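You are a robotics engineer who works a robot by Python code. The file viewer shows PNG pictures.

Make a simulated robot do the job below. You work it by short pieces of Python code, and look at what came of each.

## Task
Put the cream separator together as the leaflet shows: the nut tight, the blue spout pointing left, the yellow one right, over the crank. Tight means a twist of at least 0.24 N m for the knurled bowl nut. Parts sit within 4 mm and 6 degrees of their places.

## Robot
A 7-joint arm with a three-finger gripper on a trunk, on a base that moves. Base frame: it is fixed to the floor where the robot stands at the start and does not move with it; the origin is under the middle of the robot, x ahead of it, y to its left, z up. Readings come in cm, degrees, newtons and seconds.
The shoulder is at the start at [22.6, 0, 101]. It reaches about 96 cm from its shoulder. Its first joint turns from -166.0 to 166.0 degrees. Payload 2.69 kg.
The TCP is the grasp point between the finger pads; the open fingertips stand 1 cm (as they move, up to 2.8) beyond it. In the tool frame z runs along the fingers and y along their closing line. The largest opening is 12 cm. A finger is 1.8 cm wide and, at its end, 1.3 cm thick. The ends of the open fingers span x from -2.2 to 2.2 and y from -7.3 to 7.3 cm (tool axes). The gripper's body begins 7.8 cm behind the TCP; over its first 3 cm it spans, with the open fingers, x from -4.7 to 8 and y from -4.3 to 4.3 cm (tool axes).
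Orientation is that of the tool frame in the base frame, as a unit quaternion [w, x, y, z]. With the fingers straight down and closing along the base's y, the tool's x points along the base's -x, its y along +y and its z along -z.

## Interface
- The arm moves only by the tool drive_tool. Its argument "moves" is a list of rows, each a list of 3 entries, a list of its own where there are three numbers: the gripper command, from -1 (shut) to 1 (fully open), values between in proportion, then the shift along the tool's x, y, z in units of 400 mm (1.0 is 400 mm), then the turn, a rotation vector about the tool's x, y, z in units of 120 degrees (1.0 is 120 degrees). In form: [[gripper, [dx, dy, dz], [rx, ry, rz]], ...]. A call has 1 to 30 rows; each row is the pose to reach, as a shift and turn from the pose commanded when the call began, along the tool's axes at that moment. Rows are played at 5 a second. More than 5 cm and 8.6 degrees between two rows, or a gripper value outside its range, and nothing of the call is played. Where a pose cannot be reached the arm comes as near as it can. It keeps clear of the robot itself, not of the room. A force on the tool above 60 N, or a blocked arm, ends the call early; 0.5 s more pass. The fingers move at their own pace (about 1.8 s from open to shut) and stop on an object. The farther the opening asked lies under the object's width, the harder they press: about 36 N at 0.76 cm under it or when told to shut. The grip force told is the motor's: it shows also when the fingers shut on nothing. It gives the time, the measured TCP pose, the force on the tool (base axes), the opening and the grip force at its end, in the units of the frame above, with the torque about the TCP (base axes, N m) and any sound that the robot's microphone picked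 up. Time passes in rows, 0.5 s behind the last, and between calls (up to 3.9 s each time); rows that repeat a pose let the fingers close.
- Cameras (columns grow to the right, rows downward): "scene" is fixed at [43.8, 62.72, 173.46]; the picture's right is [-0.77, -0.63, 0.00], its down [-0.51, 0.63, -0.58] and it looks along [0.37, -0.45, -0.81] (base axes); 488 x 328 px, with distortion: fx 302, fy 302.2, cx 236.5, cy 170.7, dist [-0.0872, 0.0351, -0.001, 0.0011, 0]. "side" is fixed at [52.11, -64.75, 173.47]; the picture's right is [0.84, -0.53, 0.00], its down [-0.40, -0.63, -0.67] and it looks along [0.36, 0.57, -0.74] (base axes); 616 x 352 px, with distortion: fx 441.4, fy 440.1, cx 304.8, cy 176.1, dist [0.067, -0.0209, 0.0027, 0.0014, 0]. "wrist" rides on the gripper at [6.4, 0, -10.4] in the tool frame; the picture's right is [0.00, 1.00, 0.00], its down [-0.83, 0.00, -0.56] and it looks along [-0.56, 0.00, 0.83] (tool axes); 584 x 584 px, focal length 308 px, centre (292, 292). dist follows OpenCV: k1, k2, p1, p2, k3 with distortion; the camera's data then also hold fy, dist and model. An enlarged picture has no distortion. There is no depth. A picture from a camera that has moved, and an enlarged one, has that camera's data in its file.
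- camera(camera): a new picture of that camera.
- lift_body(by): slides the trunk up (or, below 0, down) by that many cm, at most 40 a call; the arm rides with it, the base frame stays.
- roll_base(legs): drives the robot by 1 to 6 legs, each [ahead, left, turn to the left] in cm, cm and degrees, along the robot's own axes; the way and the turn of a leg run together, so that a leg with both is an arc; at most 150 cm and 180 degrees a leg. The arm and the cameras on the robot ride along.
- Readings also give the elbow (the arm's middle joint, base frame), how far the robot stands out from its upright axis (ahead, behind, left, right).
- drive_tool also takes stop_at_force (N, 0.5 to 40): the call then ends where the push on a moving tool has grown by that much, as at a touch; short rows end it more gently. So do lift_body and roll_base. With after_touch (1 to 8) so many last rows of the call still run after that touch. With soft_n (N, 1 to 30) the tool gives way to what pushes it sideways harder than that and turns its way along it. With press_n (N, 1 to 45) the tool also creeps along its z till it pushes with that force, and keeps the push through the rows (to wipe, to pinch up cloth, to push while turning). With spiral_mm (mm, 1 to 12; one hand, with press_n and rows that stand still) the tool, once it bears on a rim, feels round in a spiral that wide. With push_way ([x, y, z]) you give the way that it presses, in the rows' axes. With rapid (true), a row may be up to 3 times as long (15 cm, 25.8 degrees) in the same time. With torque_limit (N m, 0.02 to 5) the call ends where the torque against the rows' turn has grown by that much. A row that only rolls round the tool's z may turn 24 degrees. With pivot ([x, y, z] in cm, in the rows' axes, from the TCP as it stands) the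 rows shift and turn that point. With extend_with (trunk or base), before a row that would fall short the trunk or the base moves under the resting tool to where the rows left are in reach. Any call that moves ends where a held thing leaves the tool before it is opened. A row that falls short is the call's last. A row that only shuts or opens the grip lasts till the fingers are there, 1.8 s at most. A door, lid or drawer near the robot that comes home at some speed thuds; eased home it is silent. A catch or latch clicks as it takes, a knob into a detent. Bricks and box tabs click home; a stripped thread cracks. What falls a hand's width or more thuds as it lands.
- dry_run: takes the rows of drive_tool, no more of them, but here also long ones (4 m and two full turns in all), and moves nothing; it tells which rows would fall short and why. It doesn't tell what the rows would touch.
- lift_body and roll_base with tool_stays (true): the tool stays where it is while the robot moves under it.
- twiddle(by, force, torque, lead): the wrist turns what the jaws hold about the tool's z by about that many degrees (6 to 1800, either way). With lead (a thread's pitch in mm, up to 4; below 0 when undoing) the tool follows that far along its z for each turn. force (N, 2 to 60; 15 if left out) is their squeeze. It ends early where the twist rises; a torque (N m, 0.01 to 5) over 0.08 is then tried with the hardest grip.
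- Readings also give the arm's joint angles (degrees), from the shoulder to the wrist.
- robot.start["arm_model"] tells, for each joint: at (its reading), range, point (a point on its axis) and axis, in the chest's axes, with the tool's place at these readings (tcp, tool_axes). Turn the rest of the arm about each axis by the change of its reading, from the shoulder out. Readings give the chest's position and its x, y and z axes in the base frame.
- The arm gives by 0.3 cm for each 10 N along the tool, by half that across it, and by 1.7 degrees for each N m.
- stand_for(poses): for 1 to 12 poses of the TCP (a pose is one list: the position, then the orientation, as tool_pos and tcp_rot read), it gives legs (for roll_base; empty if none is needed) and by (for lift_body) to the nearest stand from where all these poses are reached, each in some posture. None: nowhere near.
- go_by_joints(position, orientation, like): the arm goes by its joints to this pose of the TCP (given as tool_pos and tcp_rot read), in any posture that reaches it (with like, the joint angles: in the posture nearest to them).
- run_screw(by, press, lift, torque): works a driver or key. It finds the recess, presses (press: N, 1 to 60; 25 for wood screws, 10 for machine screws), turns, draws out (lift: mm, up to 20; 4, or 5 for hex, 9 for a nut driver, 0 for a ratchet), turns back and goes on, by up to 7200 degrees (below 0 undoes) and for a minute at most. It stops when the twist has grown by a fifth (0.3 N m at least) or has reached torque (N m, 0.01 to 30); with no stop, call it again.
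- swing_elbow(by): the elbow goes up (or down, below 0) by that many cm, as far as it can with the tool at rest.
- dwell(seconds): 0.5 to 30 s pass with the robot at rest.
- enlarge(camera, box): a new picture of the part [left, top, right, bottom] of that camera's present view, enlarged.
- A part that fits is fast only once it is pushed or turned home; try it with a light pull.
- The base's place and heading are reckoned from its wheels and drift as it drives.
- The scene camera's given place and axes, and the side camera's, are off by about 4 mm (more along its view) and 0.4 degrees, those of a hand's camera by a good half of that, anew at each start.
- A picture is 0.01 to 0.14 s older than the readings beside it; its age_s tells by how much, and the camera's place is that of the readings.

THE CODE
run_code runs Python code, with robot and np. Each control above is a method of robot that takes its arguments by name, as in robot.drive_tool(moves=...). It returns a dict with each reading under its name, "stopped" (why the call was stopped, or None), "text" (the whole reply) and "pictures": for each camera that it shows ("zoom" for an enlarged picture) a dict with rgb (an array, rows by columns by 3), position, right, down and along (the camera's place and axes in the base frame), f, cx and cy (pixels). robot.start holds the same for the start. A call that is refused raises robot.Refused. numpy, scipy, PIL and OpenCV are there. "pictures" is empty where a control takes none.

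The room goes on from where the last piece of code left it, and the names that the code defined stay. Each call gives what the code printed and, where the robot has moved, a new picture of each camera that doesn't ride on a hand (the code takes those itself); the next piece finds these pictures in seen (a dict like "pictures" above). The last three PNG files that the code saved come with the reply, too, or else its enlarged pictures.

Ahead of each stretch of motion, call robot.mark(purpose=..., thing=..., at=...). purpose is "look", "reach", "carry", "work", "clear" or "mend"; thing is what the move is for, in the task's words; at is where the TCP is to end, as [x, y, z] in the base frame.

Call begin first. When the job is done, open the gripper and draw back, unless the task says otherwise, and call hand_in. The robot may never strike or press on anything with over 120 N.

Request:
begin()

```text
The code runs in /workdir/runs/start0.
time: 0.0
tool_pos: [51.84, 31.54, 99.96]
tcp_rot: [0.0, 0.0, 1.0, 0.001]
wrist_force: [-0.1, 1.1, -0.6]
ft_torque: [0.0, 0.01, -0.02]
opening: 12.01
finger_force: 0.0
joint angles: [5.0, 97.3, -60.8, 106.8, -73.2, 115.2, -72.5]
elbow: [58.23, 0.01, 107.26]
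trunk travel left (down, up): [-58.7, 2.6]
robot x, y, heading: [0.3, 0.21, -0.1]
stands out: [64.6, 30.6, 39.8, 30.6]
chest position: [12.6, 0.03, 101.11]
chest axes: [[1.0, 0.0, 0.0], [0.0, 1.0, 0.0], [0.0, 0.0, 1.0]]
at 0 s; pictures: scene, side
```

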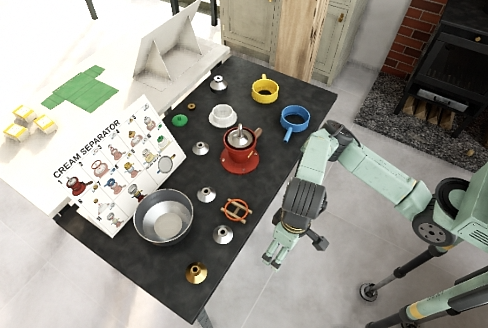

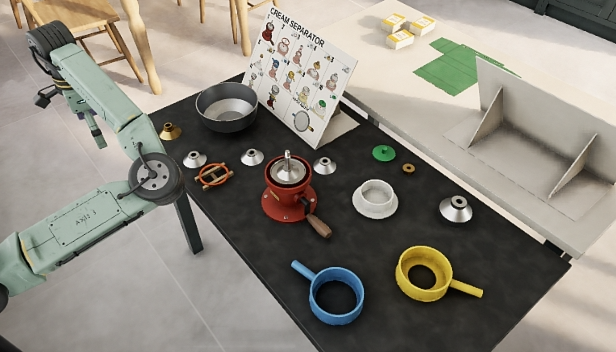

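```python
from PIL import Image
print(robot.start.keys())
print(robot.start['text'])
print(robot.start['arm_model'])
def sv(p,name,scale=1):
    im=Image.fromarray(p['rgb'])
    if scale!=1: im=im.resize((int(im.width*scale),int(im.height*scale)),Image.LANCZOS)
    im.save(name)
r=robot.enlarge(camera='scene',box=[40,85,200,245])
print(r['pictures']['zoom']['rgb'].shape, {k:v for k,v in r['pictures']['zoom'].items() if k!='rgb'})
sv(r['pictures']['zoom'],'a.png',2)
r=robot.enlarge(camera='side',box=[225,0,375,155])
sv(r['pictures']['zoom'],'b.png',2)
```

```text
dict_keys(['stopped', 'text', 'time', 'tool_pos', 'tcp_rot', 'wrist_force', 'ft_torque', 'opening', 'finger_force', 'joint angles', 'elbow', 'trunk travel left (down, up)', 'robot x, y, heading', 'stands out', 'chest position', 'chest axes', 'pictures', 'arm_model'])
time: 0.0
tool_pos: [51.84, 31.54, 99.96]
tcp_rot: [0.0, 0.0, 1.0, 0.001]
wrist_force: [-0.1, 1.1, -0.6]
ft_torque: [0.0, 0.01, -0.02]
opening: 12.01
finger_force: 0.0
joint angles: [5.0, 97.3, -60.8, 106.8, -73.2, 115.2, -72.5]
elbow: [58.23, 0.01, 107.26]
trunk travel left (down, up): [-58.7, 2.6]
robot x, y, heading: [0.3, 0.21, -0.1]
stands out: [64.6, 30.6, 39.8, 30.6]
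chest position: [12.6, 0.03, 101.11]
chest axes: [[1.0, 0.0, 0.0], [0.0, 1.0, 0.0], [0.0, 0.0, 1.0]]
{'at': [5.03, 97.29, -60.85, 106.85, -73.21, 115.16, -72.53], 'range': [[-164.0, 164.0], [-66.0, 124.0], [-147.0, 147.0], [2.0, 147.0], [-164.0, 164.0], [-115.0, 115.0], [-172.0, 172.0]], 'point': [[10.0, 0.0, 10.0], [10.0, 0.0, 0.0], [20.67, -0.94, 1.37], [45.62, -0.05, 6.27], [45.84, 10.5, 12.1], [39.19, 31.63, 22.52], [39.19, 31.63, 15.52]], 'axis': [[0.0, 0.0, -1.0], [-0.0878, -0.9961, 0.0], [0.9881, -0.087, 0.1269], [-0.1532, -0.4755, 0.8663], [-0.272, 0.863, 0.4257], [-0.9538, -0.3005, -0.0001], [0.0, 0.0005, -1.0]], 'slides': [False, False, False, False, False, False, False], 'tcp': [39.18, 31.64, -1.02], 'tool_axes': [[-1.0, -0.0003, 0.0], [-0.0003, 1.0, 0.0005], [0.0, 0.0005, -1.0]]}
(327, 488, 3) {'position': array([ 43.8 ,  62.72, 173.46]), 'right': array([-0.7742, -0.6329,  0.    ]), 'down': array([-0.5149,  0.6299, -0.5815]), 'along': array([ 0.368 , -0.4502, -0.8136]), 'f': 594.9, 'cx': 481.3, 'cy': 175.0, 'age_s': 0.025}
at 0 s; pictures: a.png, b.png
```

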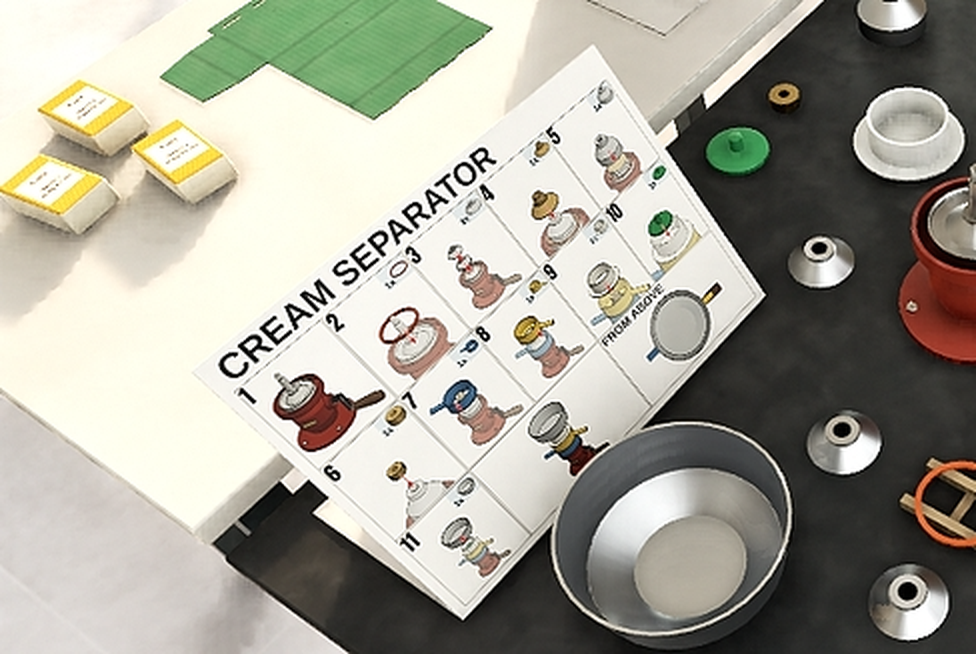

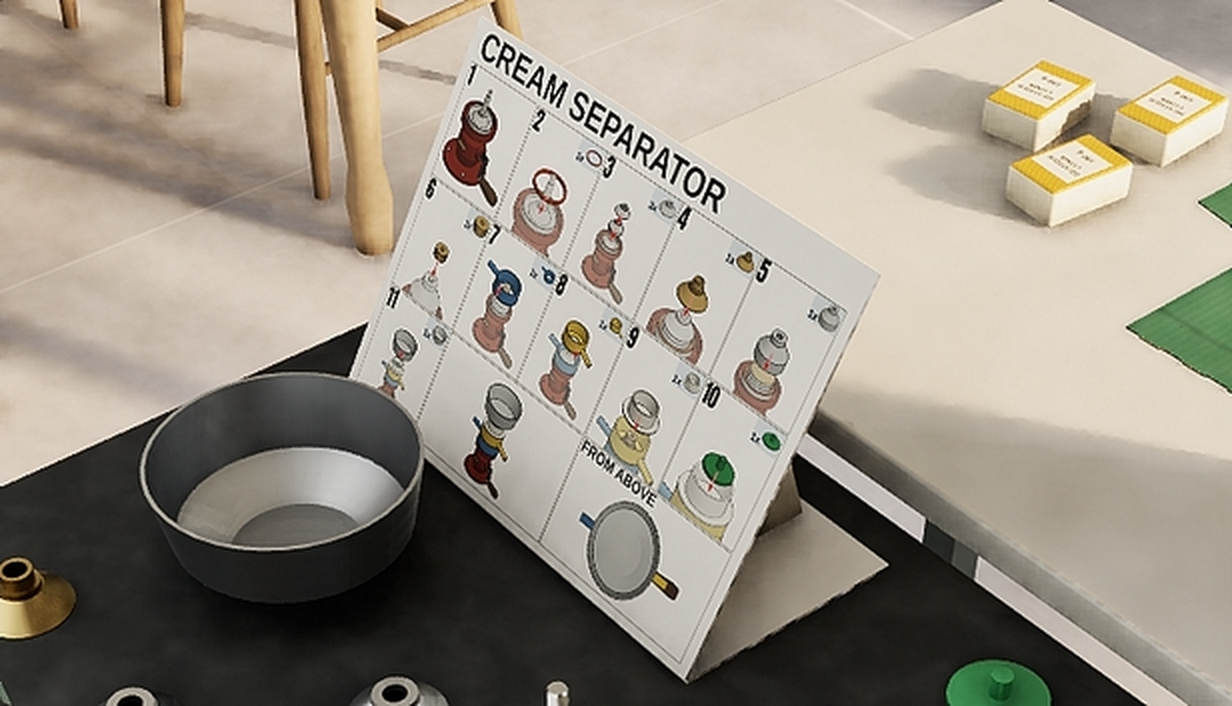

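```python
import cv2
def ray(p,u,v):
    d=p['along']+p['right']*(u-p['cx'])/p['f']+p['down']*(v-p['cy'])/p.get('fy',p['f'])
    return np.array(p['position']),d/np.linalg.norm(d)
def proj(p,X):
    d=np.asarray(X,float)-p['position']
    z=d@p['along']
    return np.stack([p['cx']+p['f']*(d@p['right'])/z,p['cy']+p.get('fy',p['f'])*(d@p['down'])/z],-1)
def tri(*rs):
    A=np.zeros((3,3));b=np.zeros(3)
    for o,d in rs:
        M=np.eye(3)-np.outer(d,d);A+=M;b+=M@o
    X=np.linalg.solve(A,b)
    return X,[np.linalg.norm(np.cross(X-o,d)) for o,d in rs]
def onz(p,u,v,z):
    o,d=ray(p,u,v);return o+d*(z-o[2])/d[2]
def zoom(cam,box):
    return robot.enlarge(camera=cam,box=[float(x) for x in box])['pictures']['zoom']
za=zoom('scene',[40,85,200,245]);zb=zoom('side',[225,0,375,155])
C={}
for n,a,b in [('TL',(192,368),(481,17)),('TR',(592,45),(880,275)),('BR',(766,295),(688,681))]:
    X,e=tri(ray(za,a[0]/2,a[1]/2),ray(zb,b[0]/2,b[1]/2));C[n]=X;print(n,X,e)
print({k:v for k,v in robot.start['pictures']['scene'].items() if k!='rgb'})
def rect(cam,s0,s1,t0,t1,ppc=60):
    U=C['TR']-C['TL'];V=C['BR']-C['TR']
    W=int(np.linalg.norm(U)*(s1-s0)*ppc);H=int(np.linalg.norm(V)*(t1-t0)*ppc)
    s,t=np.meshgrid(np.linspace(s0,s1,W),np.linspace(t0,t1,H))
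    X=C['TL']+s[...,None]*U+t[...,None]*V
    uv=proj(robot.start['pictures'][cam],X)
    z=zoom(cam,[uv[...,0].min()-2,uv[...,1].min()-2,uv[...,0].max()+4,uv[...,1].max()+2])
    uv=proj(z,X).astype(np.float32)
    return cv2.remap(z['rgb'],uv[...,0],uv[...,1],cv2.INTER_CUBIC)
rows=[]
for t0,t1 in [(0.12,0.43),(0.41,0.72),(0.68,1)]:
    rows.append(np.hstack([rect('scene',i*.2,i*.2+.2,t0,t1,55) for i in range(5)]))
for i,r in enumerate(rows): Image.fromarray(r).save(f'r{i}.png')
```

```text
TL [117.70064931  60.07467903 102.78556345] [np.float64(0.1009206390687023), np.float64(0.1009206390686974)]
TR [122.68517321  18.52571724 102.50260058] [np.float64(0.16845553666191487), np.float64(0.16845553666195218)]
BR [107.70114984  16.60498353  76.6218325 ] [np.float64(0.06091569814559433), np.float64(0.06091569814559864)]
{'position': array([ 43.8 ,  62.72, 173.46]), 'right': array([-0.7742, -0.6329,  0.    ]), 'down': array([-0.5149,  0.6299, -0.5815]), 'along': array([ 0.368 , -0.4502, -0.8136]), 'f': 302.0, 'cx': 236.5, 'cy': 170.7, 'fy': 302.2, 'dist': array([-0.0872,  0.0351, -0.001 ,  0.0011,  0.    ]), 'model': 'radial', 'age_s': 0.025}
at 0 s; pictures: none, as the robot has not moved
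```

View /workdir/runs/start0/r0.png

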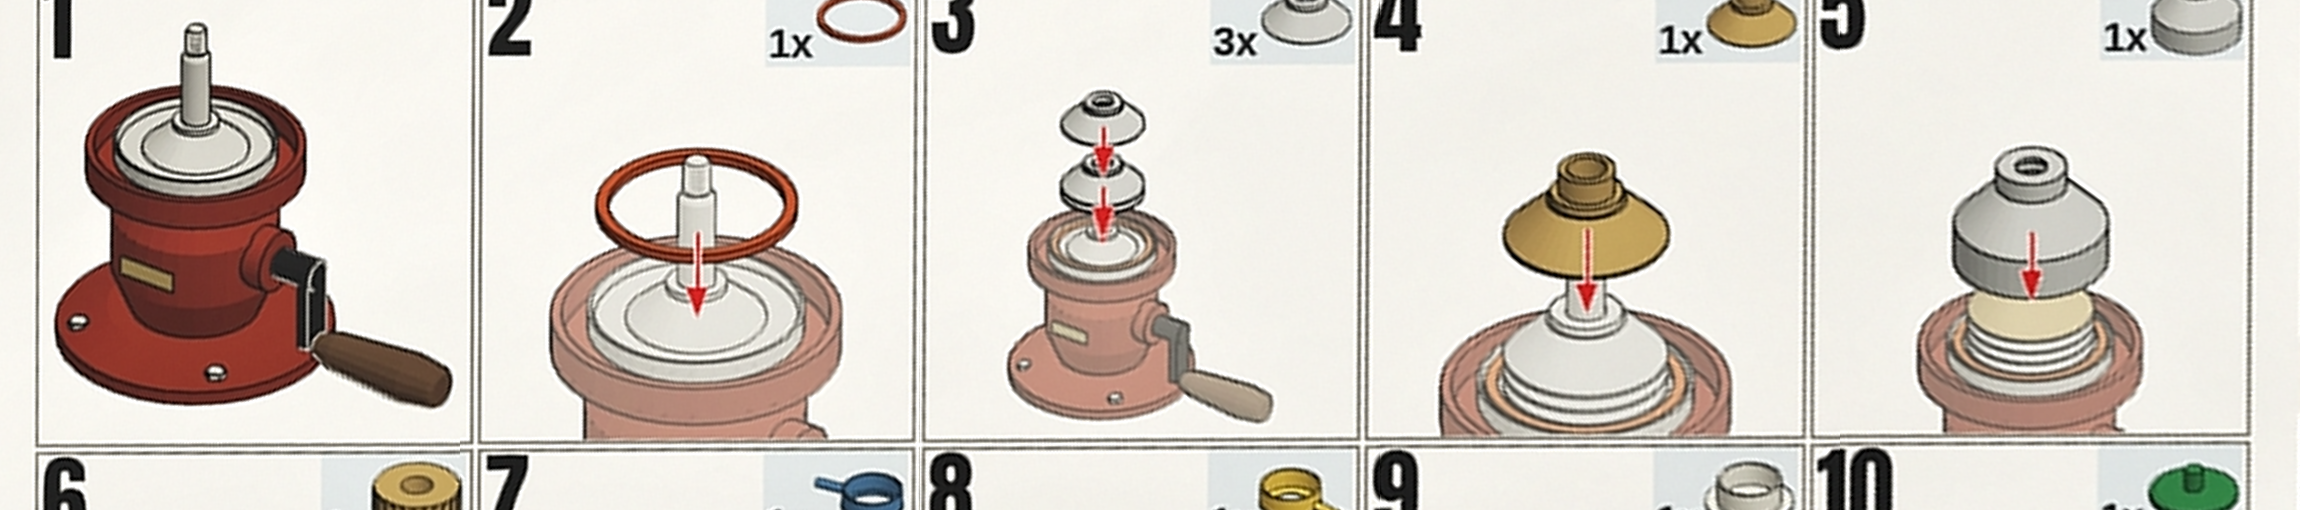

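View /workdir/runs/start0/r1.png

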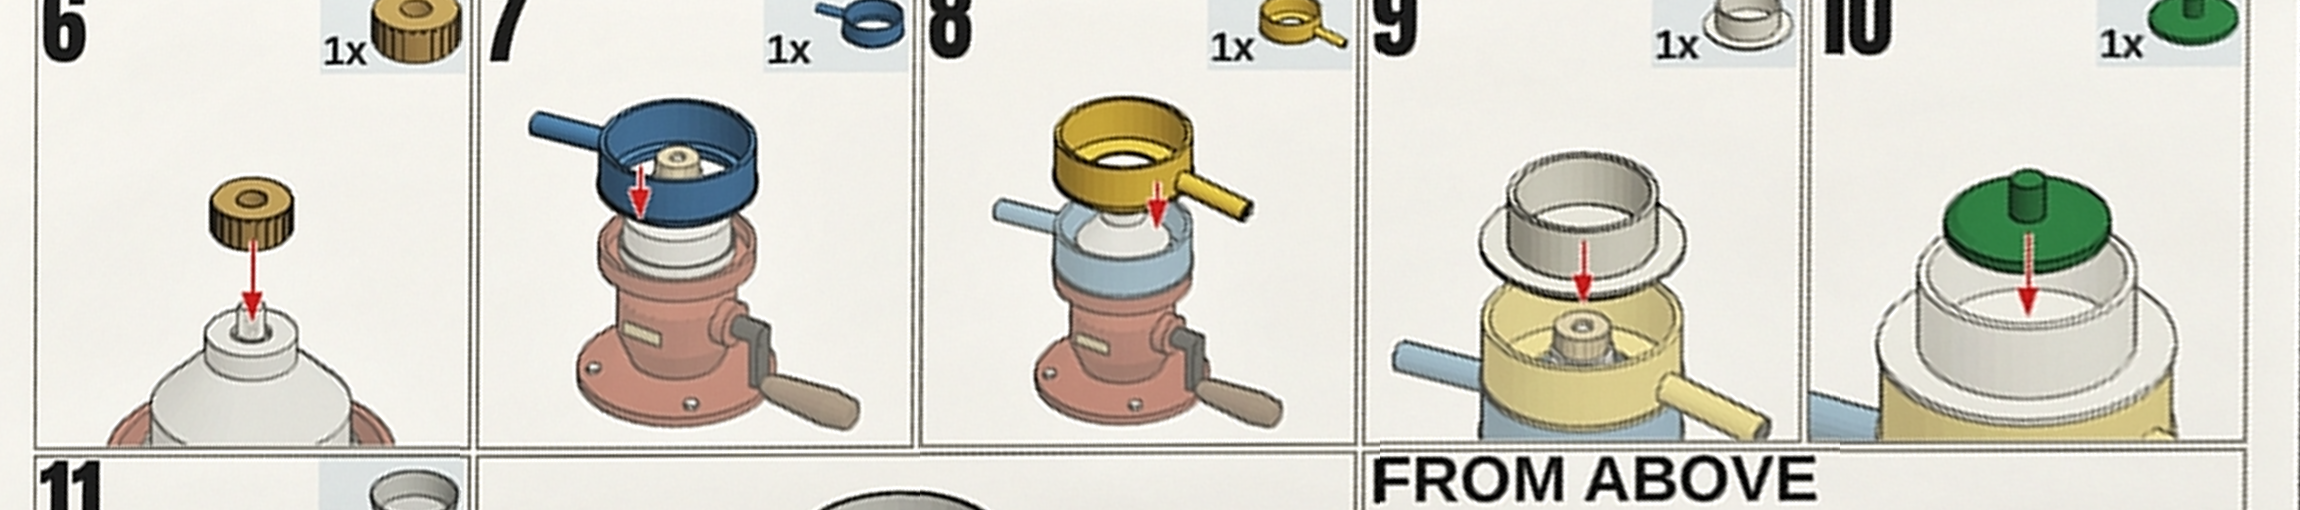

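View /workdir/runs/start0/r2.png

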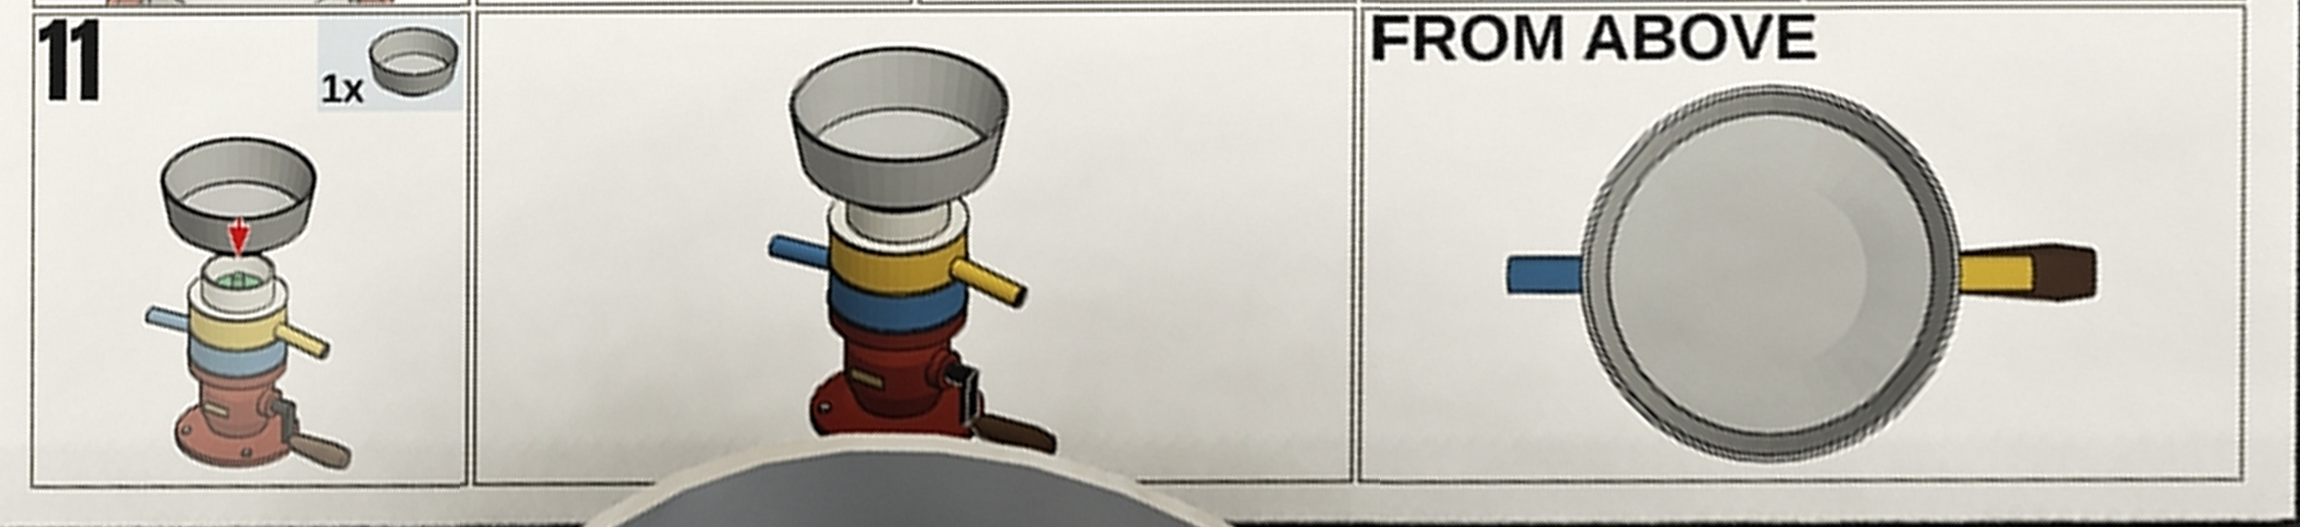

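```python
S0=robot.start['pictures']
def projd(p,X):
    d=np.asarray(X,float)-p['position'];z=d@p['along']
    x=(d@p['right'])/z;y=(d@p['down'])/z
    if 'dist' in p:
        k1,k2,p1,p2,k3=p['dist'];r2=x*x+y*y;k=1+k1*r2+k2*r2*r2+k3*r2**3
        x,y=x*k+2*p1*x*y+p2*(r2+2*x*x),y*k+p1*(r2+2*y*y)+2*p2*x*y
    return np.stack([p['cx']+p['f']*x,p['cy']+p.get('fy',p['f'])*y],-1)
def rayd(p,u,v):
    K=np.array([[p['f'],0,p['cx']],[0,p.get('fy',p['f']),p['cy']],[0,0,1]])
    x,y=cv2.undistortPoints(np.array([[[u,v]]],float),K,np.array(p.get('dist',np.zeros(5)))).ravel()
    d=p['along']+p['right']*x+p['down']*y
    return np.array(p['position']),d/np.linalg.norm(d)
px={'base':((240,140),(288,172)),'ring':((236,209),(214,174)),'d1':((222,233),(194,158)),'d2':((206,194),(251,156)),'d3':((200,147),(324,165)),
'brass':((196,271),(170,129)),'hood':((218,82),(456,206)),'nut':((191,106),(408,168)),'blue':((294,117),(336,293)),'yellow':((265,89),(424,271)),'white':((222,114),(375,196)),'float':((179,120),(384,152)),'tank':((163,216),(226,104))}
P={}
for n,(a,b) in px.items():
    P[n],e=tri(rayd(S0['scene'],*a),rayd(S0['side'],*b));print(n,P[n].round(1),np.round(e,2))
def zat(cam,X,half):
    p=S0[cam];uv=projd(p,X);dist=(np.array(X)-p['position'])@p['along']
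    h=half*p['f']/dist;H,W=p['rgb'].shape[:2];w=h*W/H
    return zoom(cam,[max(uv[0]-w,0),max(uv[1]-h,0),min(uv[0]+w,W),min(uv[1]+h,H)])
def pair(X,half,name,scale=2):
    a=zat('scene',X,half);b=zat('side',X,half)
    im=np.zeros((352,488+616,3),np.uint8)
    im[:a['rgb'].shape[0],:a['rgb'].shape[1]]=a['rgb'];im[:b['rgb'].shape[0],488:488+b['rgb'].shape[1]]=b['rgb']
    sv({'rgb':im},name,scale);return a,b
Z={}
Z['base']=pair(P['base']-[0,0,2],13,'a.png')
Z['basetop']=pair(P['base']+[0,0,1],7,'b.png')
Z['ring']=pair(P['ring'],7,'c.png')
```

```text
base [90.3  3.8 88.2] [0.01 0.01]
ring [76.4 23.  77.9] [0.16 0.16]
d1 [74.3 32.9 77.2] [0.27 0.27]
d2 [89.3 24.8 76.9] [0.18 0.18]
d3 [106.4   9.7  77. ] [0.43 0.43]
brass [72.4 48.3 78. ] [0.16 0.16]
hood [126. -24.  80.] [0.41 0.41]
nut [126.2  -5.2  77.7] [0.37 0.37]
blue [ 84.5 -27.6  79.6] [0.48 0.48]
yellow [105.2 -34.2  80.1] [0.41 0.41]
white [110.6  -9.3  79. ] [0.46 0.46]
float [124.8   4.2  77.1] [0.18 0.18]
tank [90.9 43.  84.3] [0.37 0.37]
Traceback (most recent call last):
  File "code3", line 30, in <module>
    Z['base']=pair(P['base']-[0,0,2],13,'a.png')
              ~~~~^^^^^^^^^^^^^^^^^^^^^^^^^^^^^^
  File "code3", line 27, in pair
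    im[:a['rgb'].shape[0],:a['rgb'].shape[1]]=a['rgb'];im[:b['rgb'].shape[0],488:488+b['rgb'].shape[1]]=b['rgb']
                                                       ~~^^^^^^^^^^^^^^^^^^^^^^^^^^^^^^^^^^^^^^^^^^^^^^
ValueError: could not broadcast input array from shape (353,616,3) into shape (352,616,3)
at 0 s; pictures: 021_zoom.png, 022_zoom.png
```

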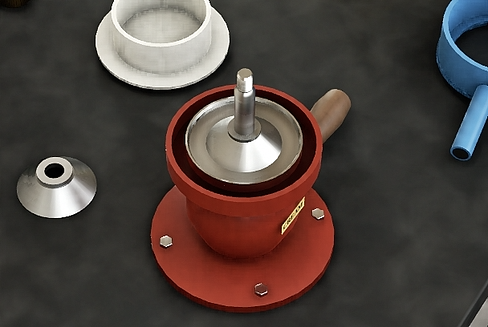

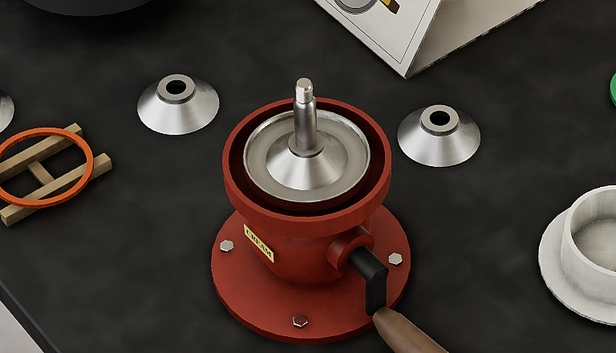

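```python
def mont(a,b):
    ha,wa=a.shape[:2];hb,wb=b.shape[:2]
    im=np.zeros((max(ha,hb),500+wb,3),np.uint8)
    im[:ha,:wa]=a;im[:hb,500:]=b;return im
def pair(X,half,name=None,scale=2):
    a=zat('scene',X,half);b=zat('side',X,half)
    if name: sv({'rgb':mont(a['rgb'],b['rgb'])},name,scale)
    return a,b
Z['base']=pair(P['base']-[0,4,5],14,'a.png')
Z['basetop']=pair(P['base']+[0,0,1],7,'b.png')
Z['ring']=pair(P['ring'],7,'c.png')
for n in ['base','basetop','ring']: print([(z['f'],z['rgb'].shape) for z in Z[n]])
```

```text
[(1383.5, (327, 488, 3)), (1475.9, (353, 616, 3))]
[(2614.3, (327, 488, 3)), (2890.2, (353, 616, 3))]
[(2502.7, (327, 488, 3)), (3253.9, (353, 616, 3))]
at 0 s; pictures: none, as the robot has not moved
```

```python
for n,f in [('d1','a.png'),('brass','b.png'),('hood','c.png')]:
    Z[n]=pair(P[n],6,f)
for n in ['d2','d3']: Z[n]=pair(P[n],6)
```

```text
at 0 s; pictures: none, as the robot has not moved
```

```python
for n,f,h in [('nut','a.png',5),('float','b.png',6),('white','c.png',7)]:
    Z[n]=pair(P[n],h,f)
```

```text
at 0 s; pictures: none, as the robot has not moved
```

```python
for n,f,h in [('blue','a.png',12),('yellow','b.png',11),('tank','c.png',13)]:
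    Z[n]=pair(P[n],h,f)
```

```text
at 0 s; pictures: none, as the robot has not moved
```

```python
cnt=[0]
def show(im,scale=1):
    cnt[0]+=1
    sv({'rgb':im['rgb'] if isinstance(im,dict) else im},f'v{cnt[0]:03d}.png',scale)
def show2(n,scale=1.5): show(mont(Z[n][0]['rgb'],Z[n][1]['rgb']),scale)
for n in ['base','basetop','ring']: show2(n)
```

```text
at 0 s; pictures: v001.png, v002.png, v003.png
```

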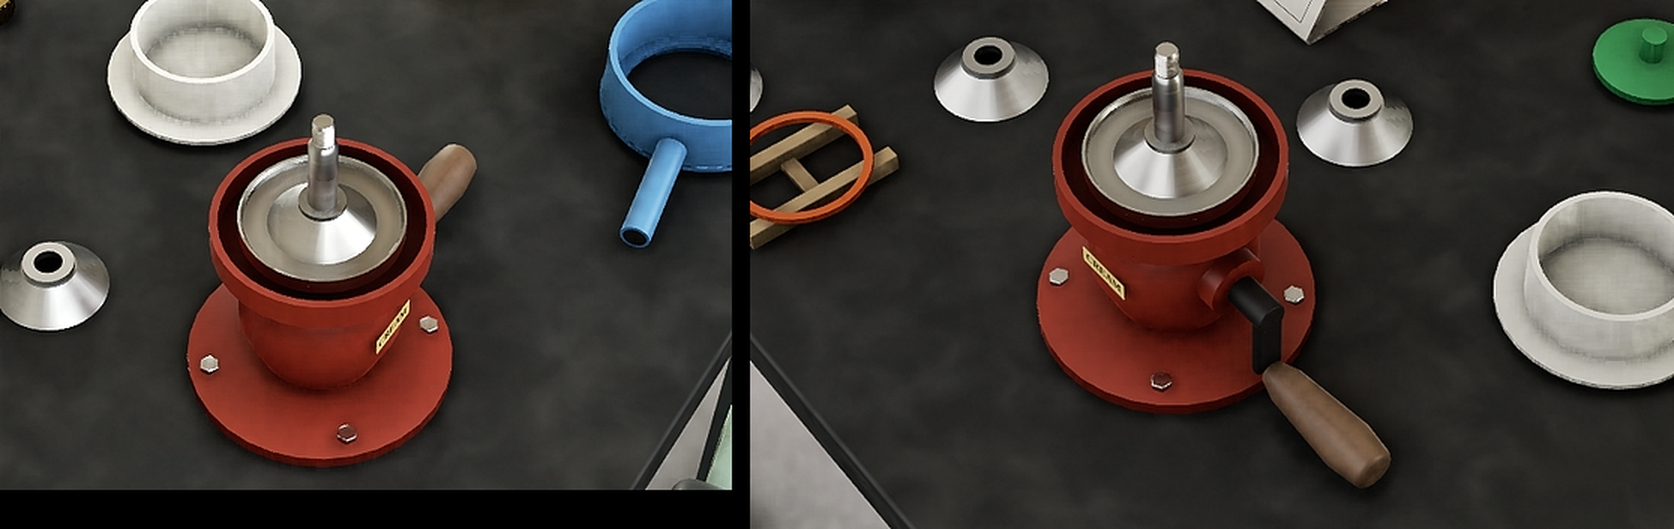

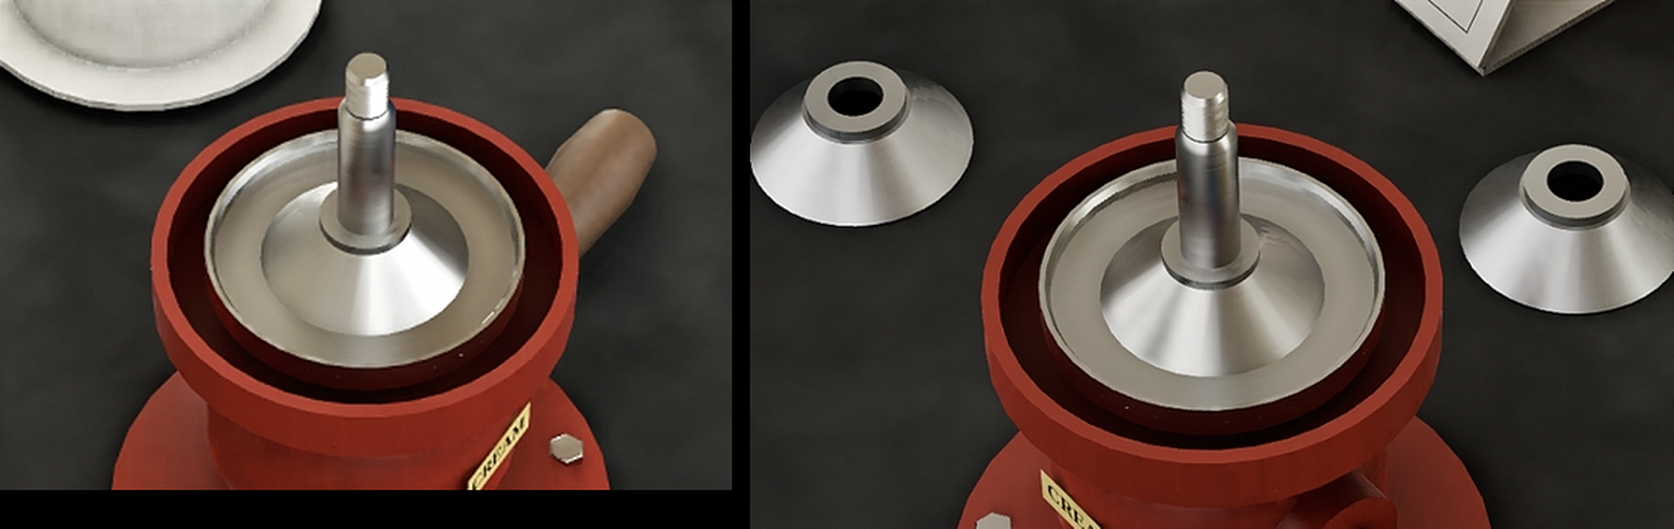

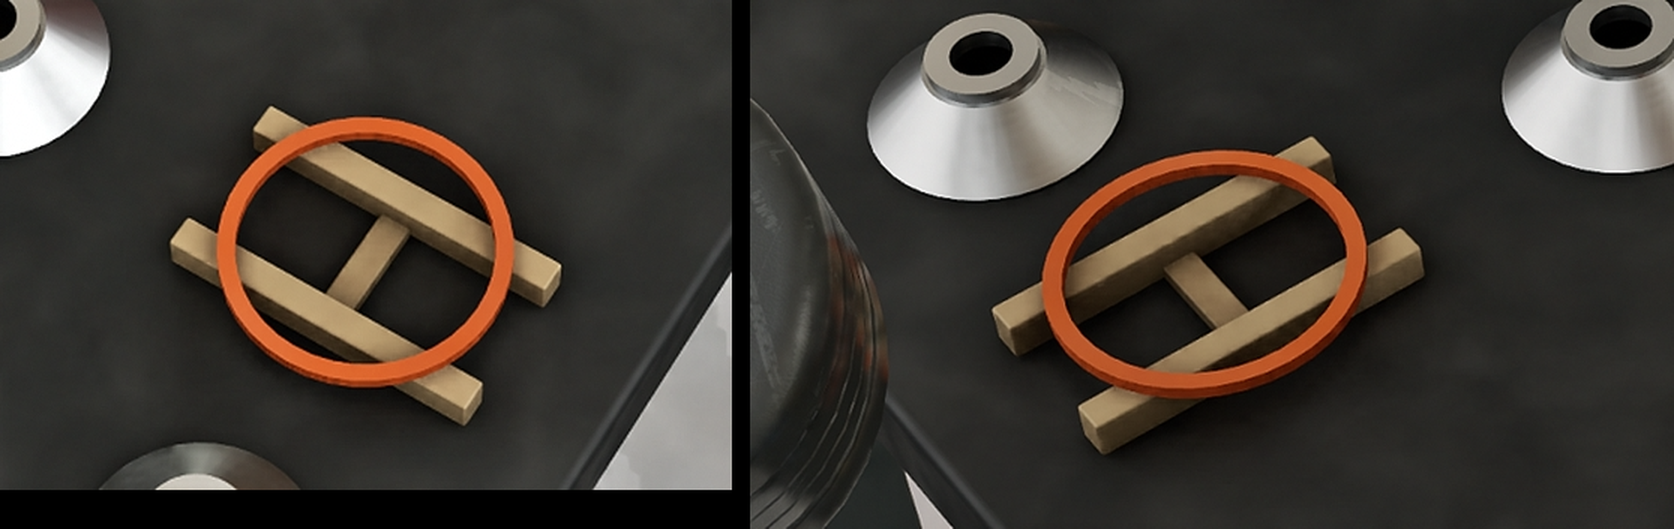

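```python
for n in ['d1','brass','hood']: show2(n)
```

```text
at 0 s; pictures: v004.png, v005.png, v006.png
```

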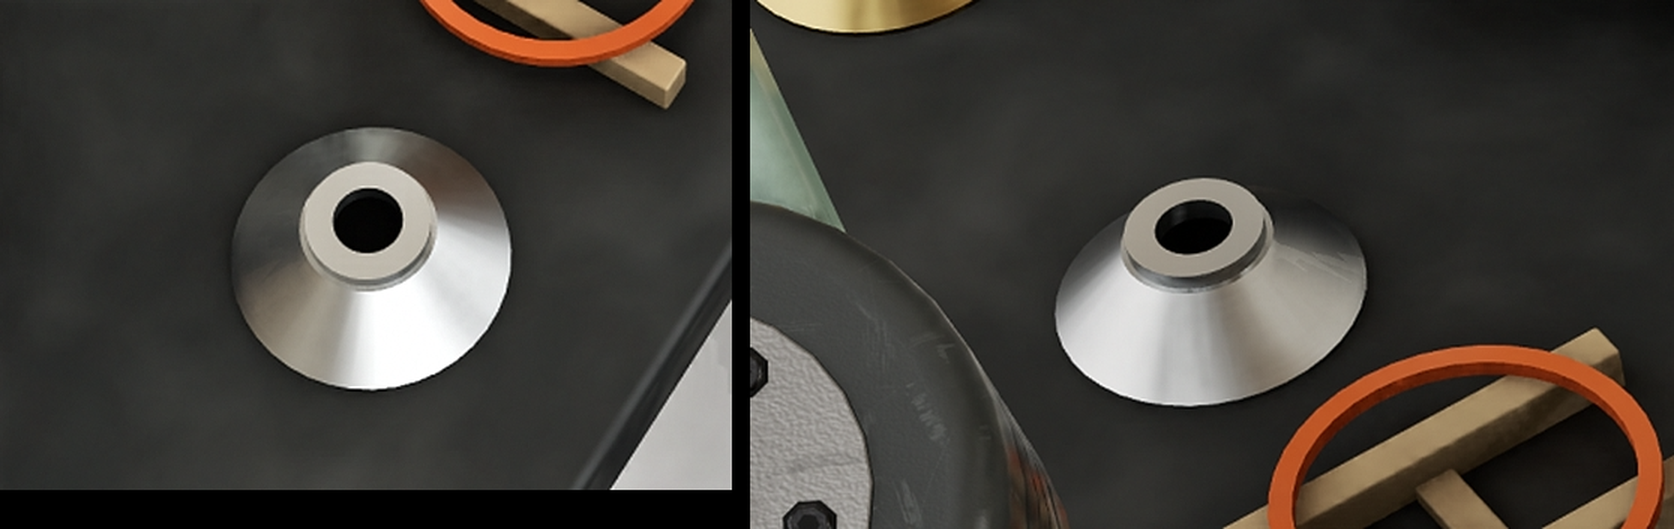

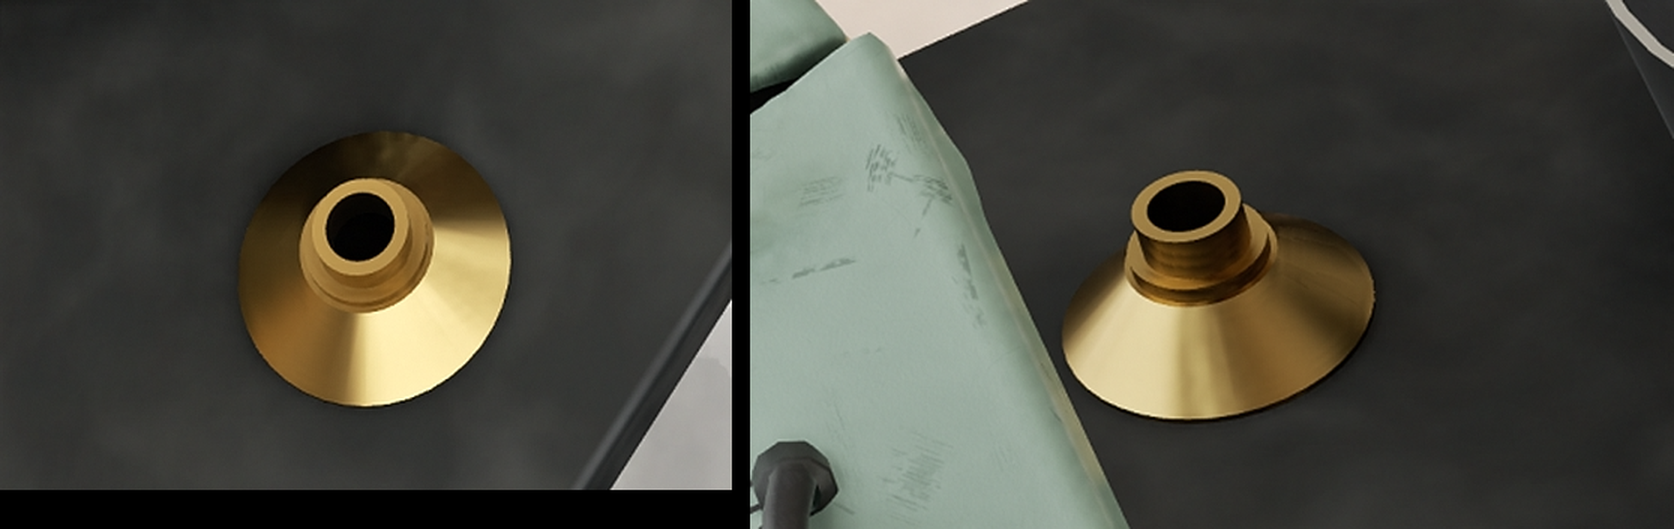

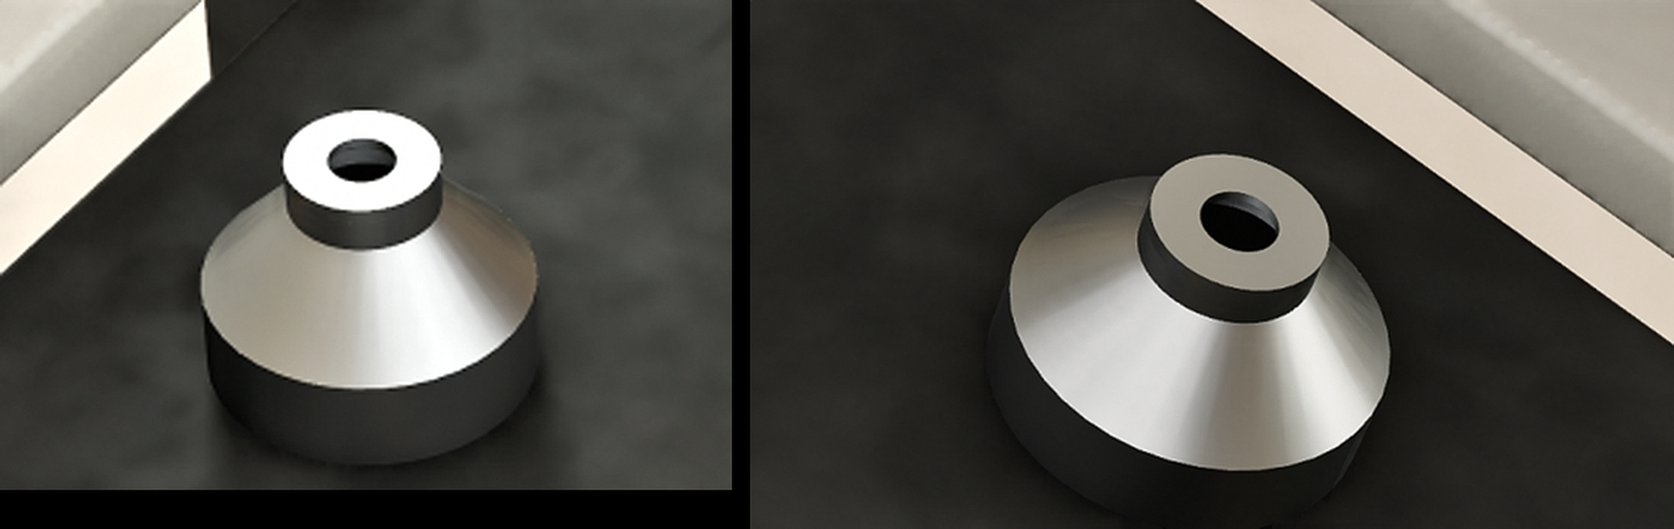

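```python
for n in ['nut','float','white']: show2(n)
```

```text
at 0 s; pictures: v007.png, v008.png, v009.png
```

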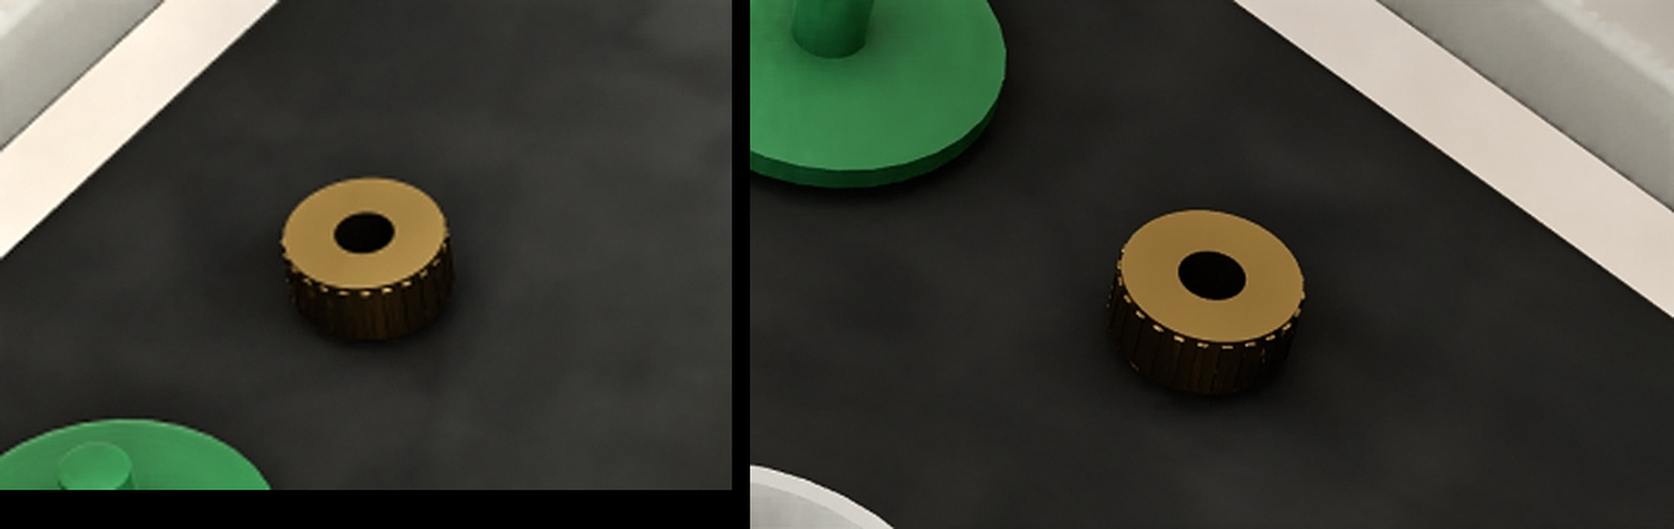

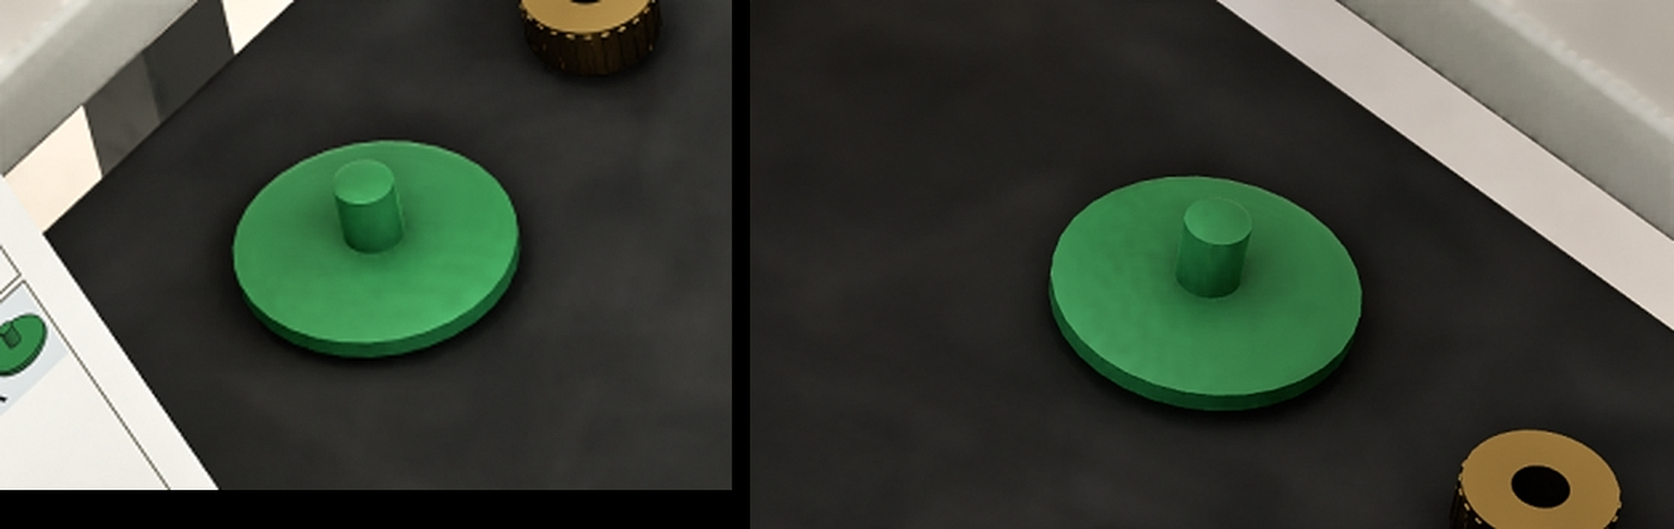

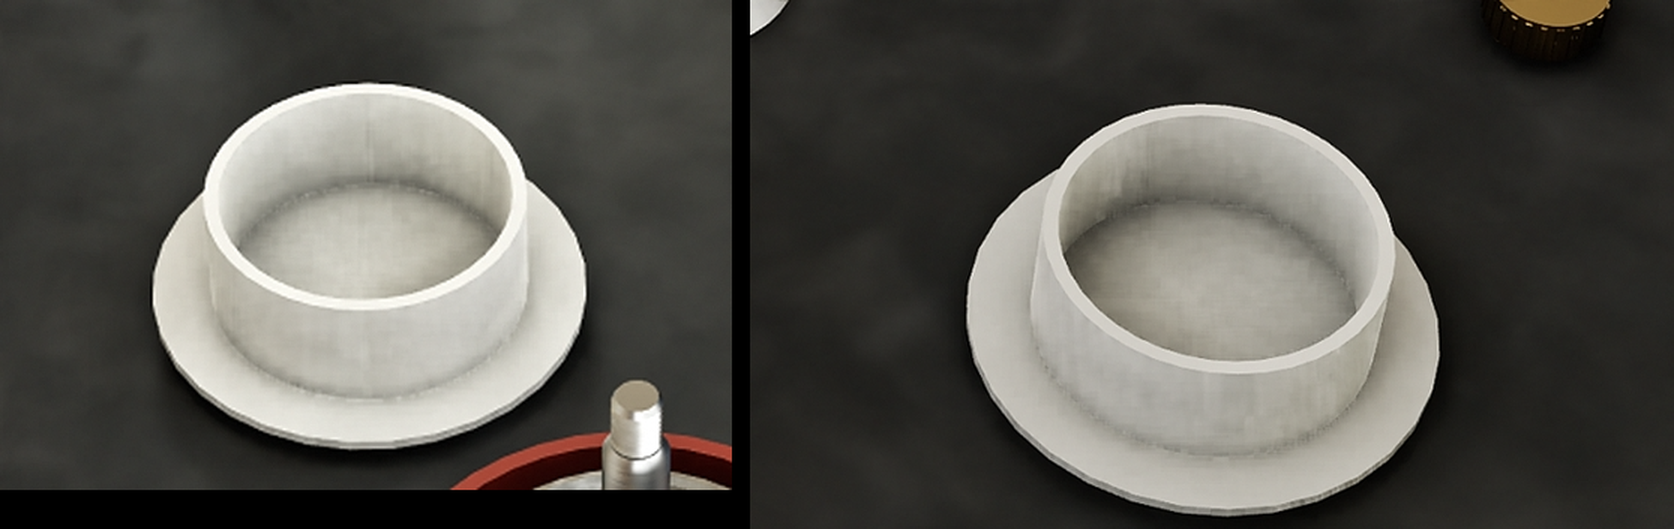

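```python
for n in ['blue','yellow','tank']: show2(n)
```

```text
at 0 s; pictures: v010.png, v011.png, v012.png
```

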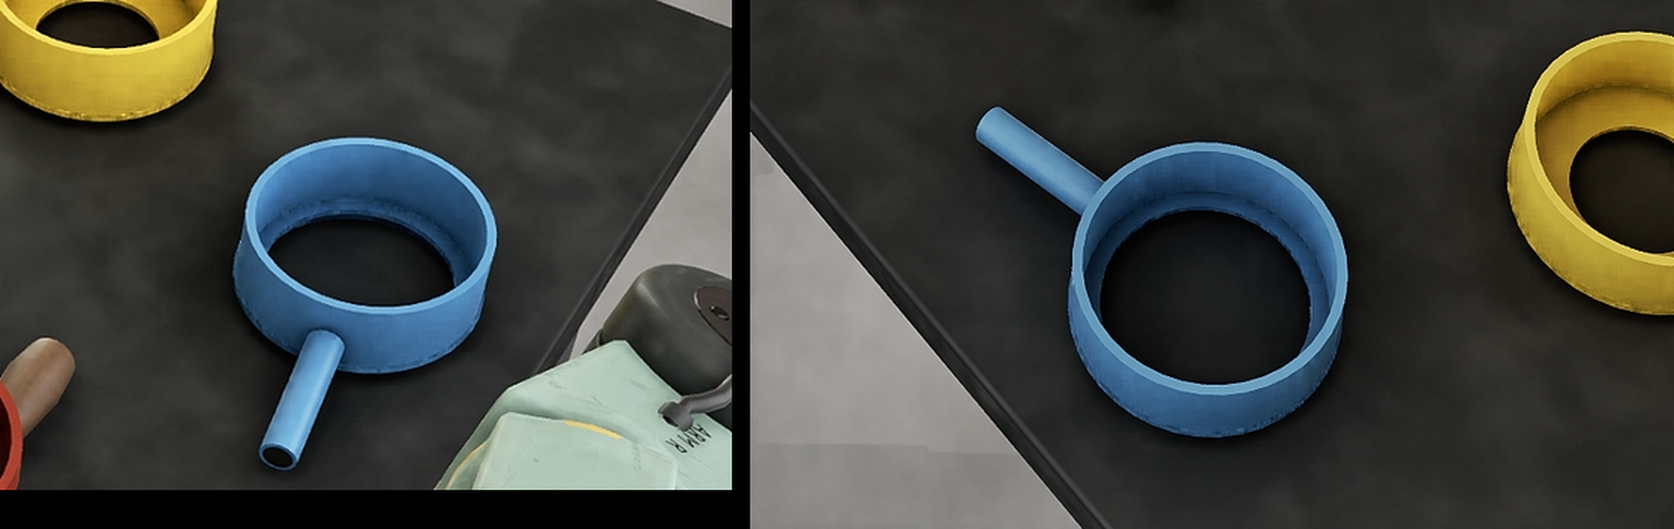

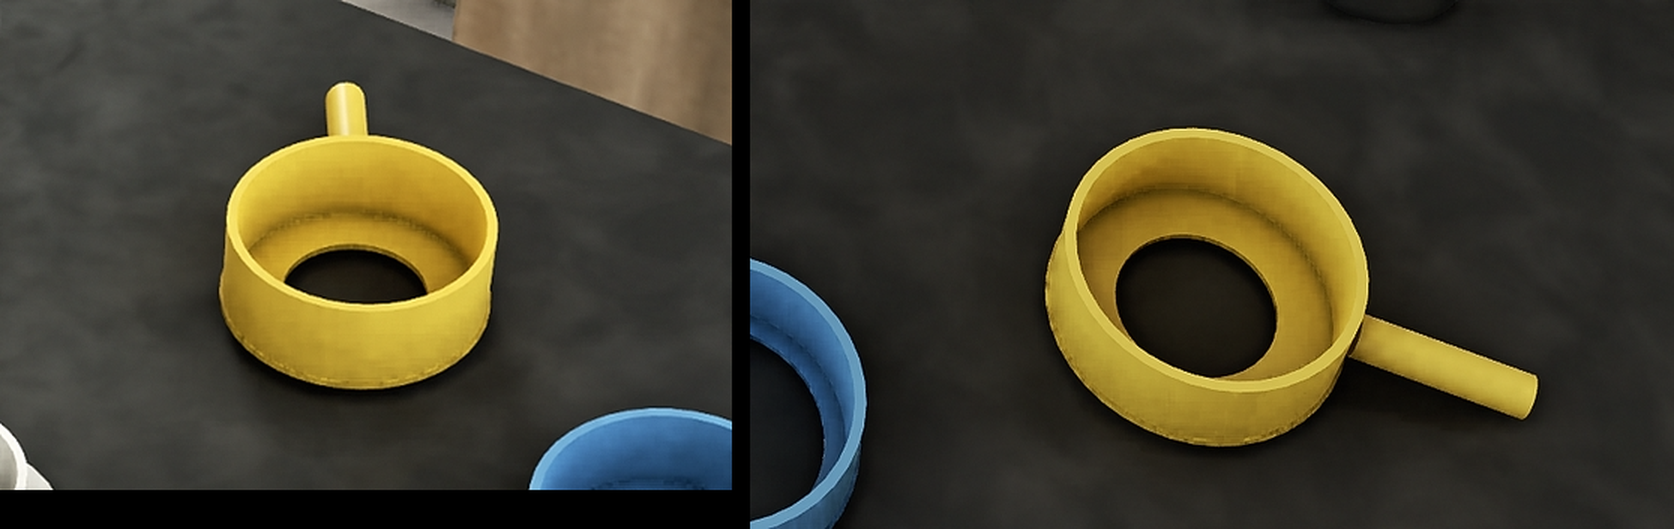

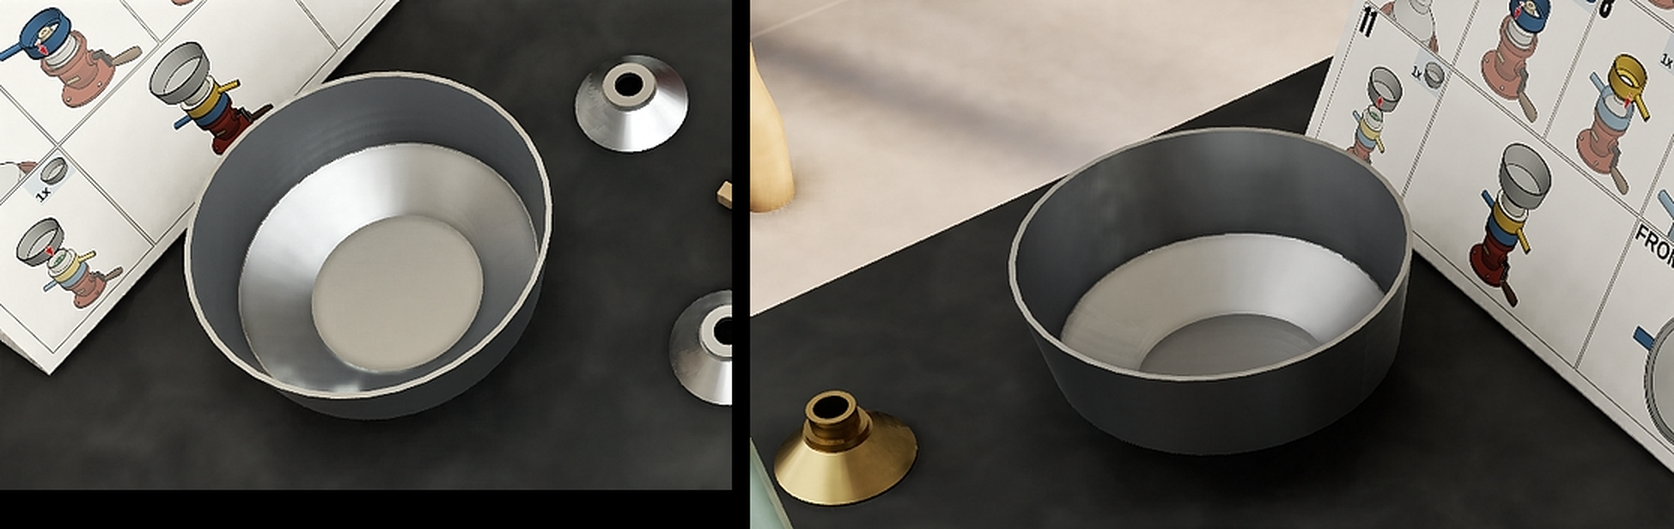

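```python
Z['grip']=pair(np.array([51.84,31.54,105]),11);show2('grip')
w0=robot.camera(camera='wrist')['pictures']['wrist'];show(w0,1.5)
print({k:v for k,v in w0.items() if k!='rgb'})
```

```text
{'position': array([ 45.53,  31.51, 110.51]), 'right': array([-0.0049,  1.    ,  0.001 ]), 'down': array([0.8306, 0.0036, 0.5569]), 'along': array([ 0.5569,  0.0036, -0.8307]), 'f': 308.4, 'cx': 292.0, 'cy': 292.0, 'age_s': 0.055}
at 0 s; pictures: v013.png, v014.png
```

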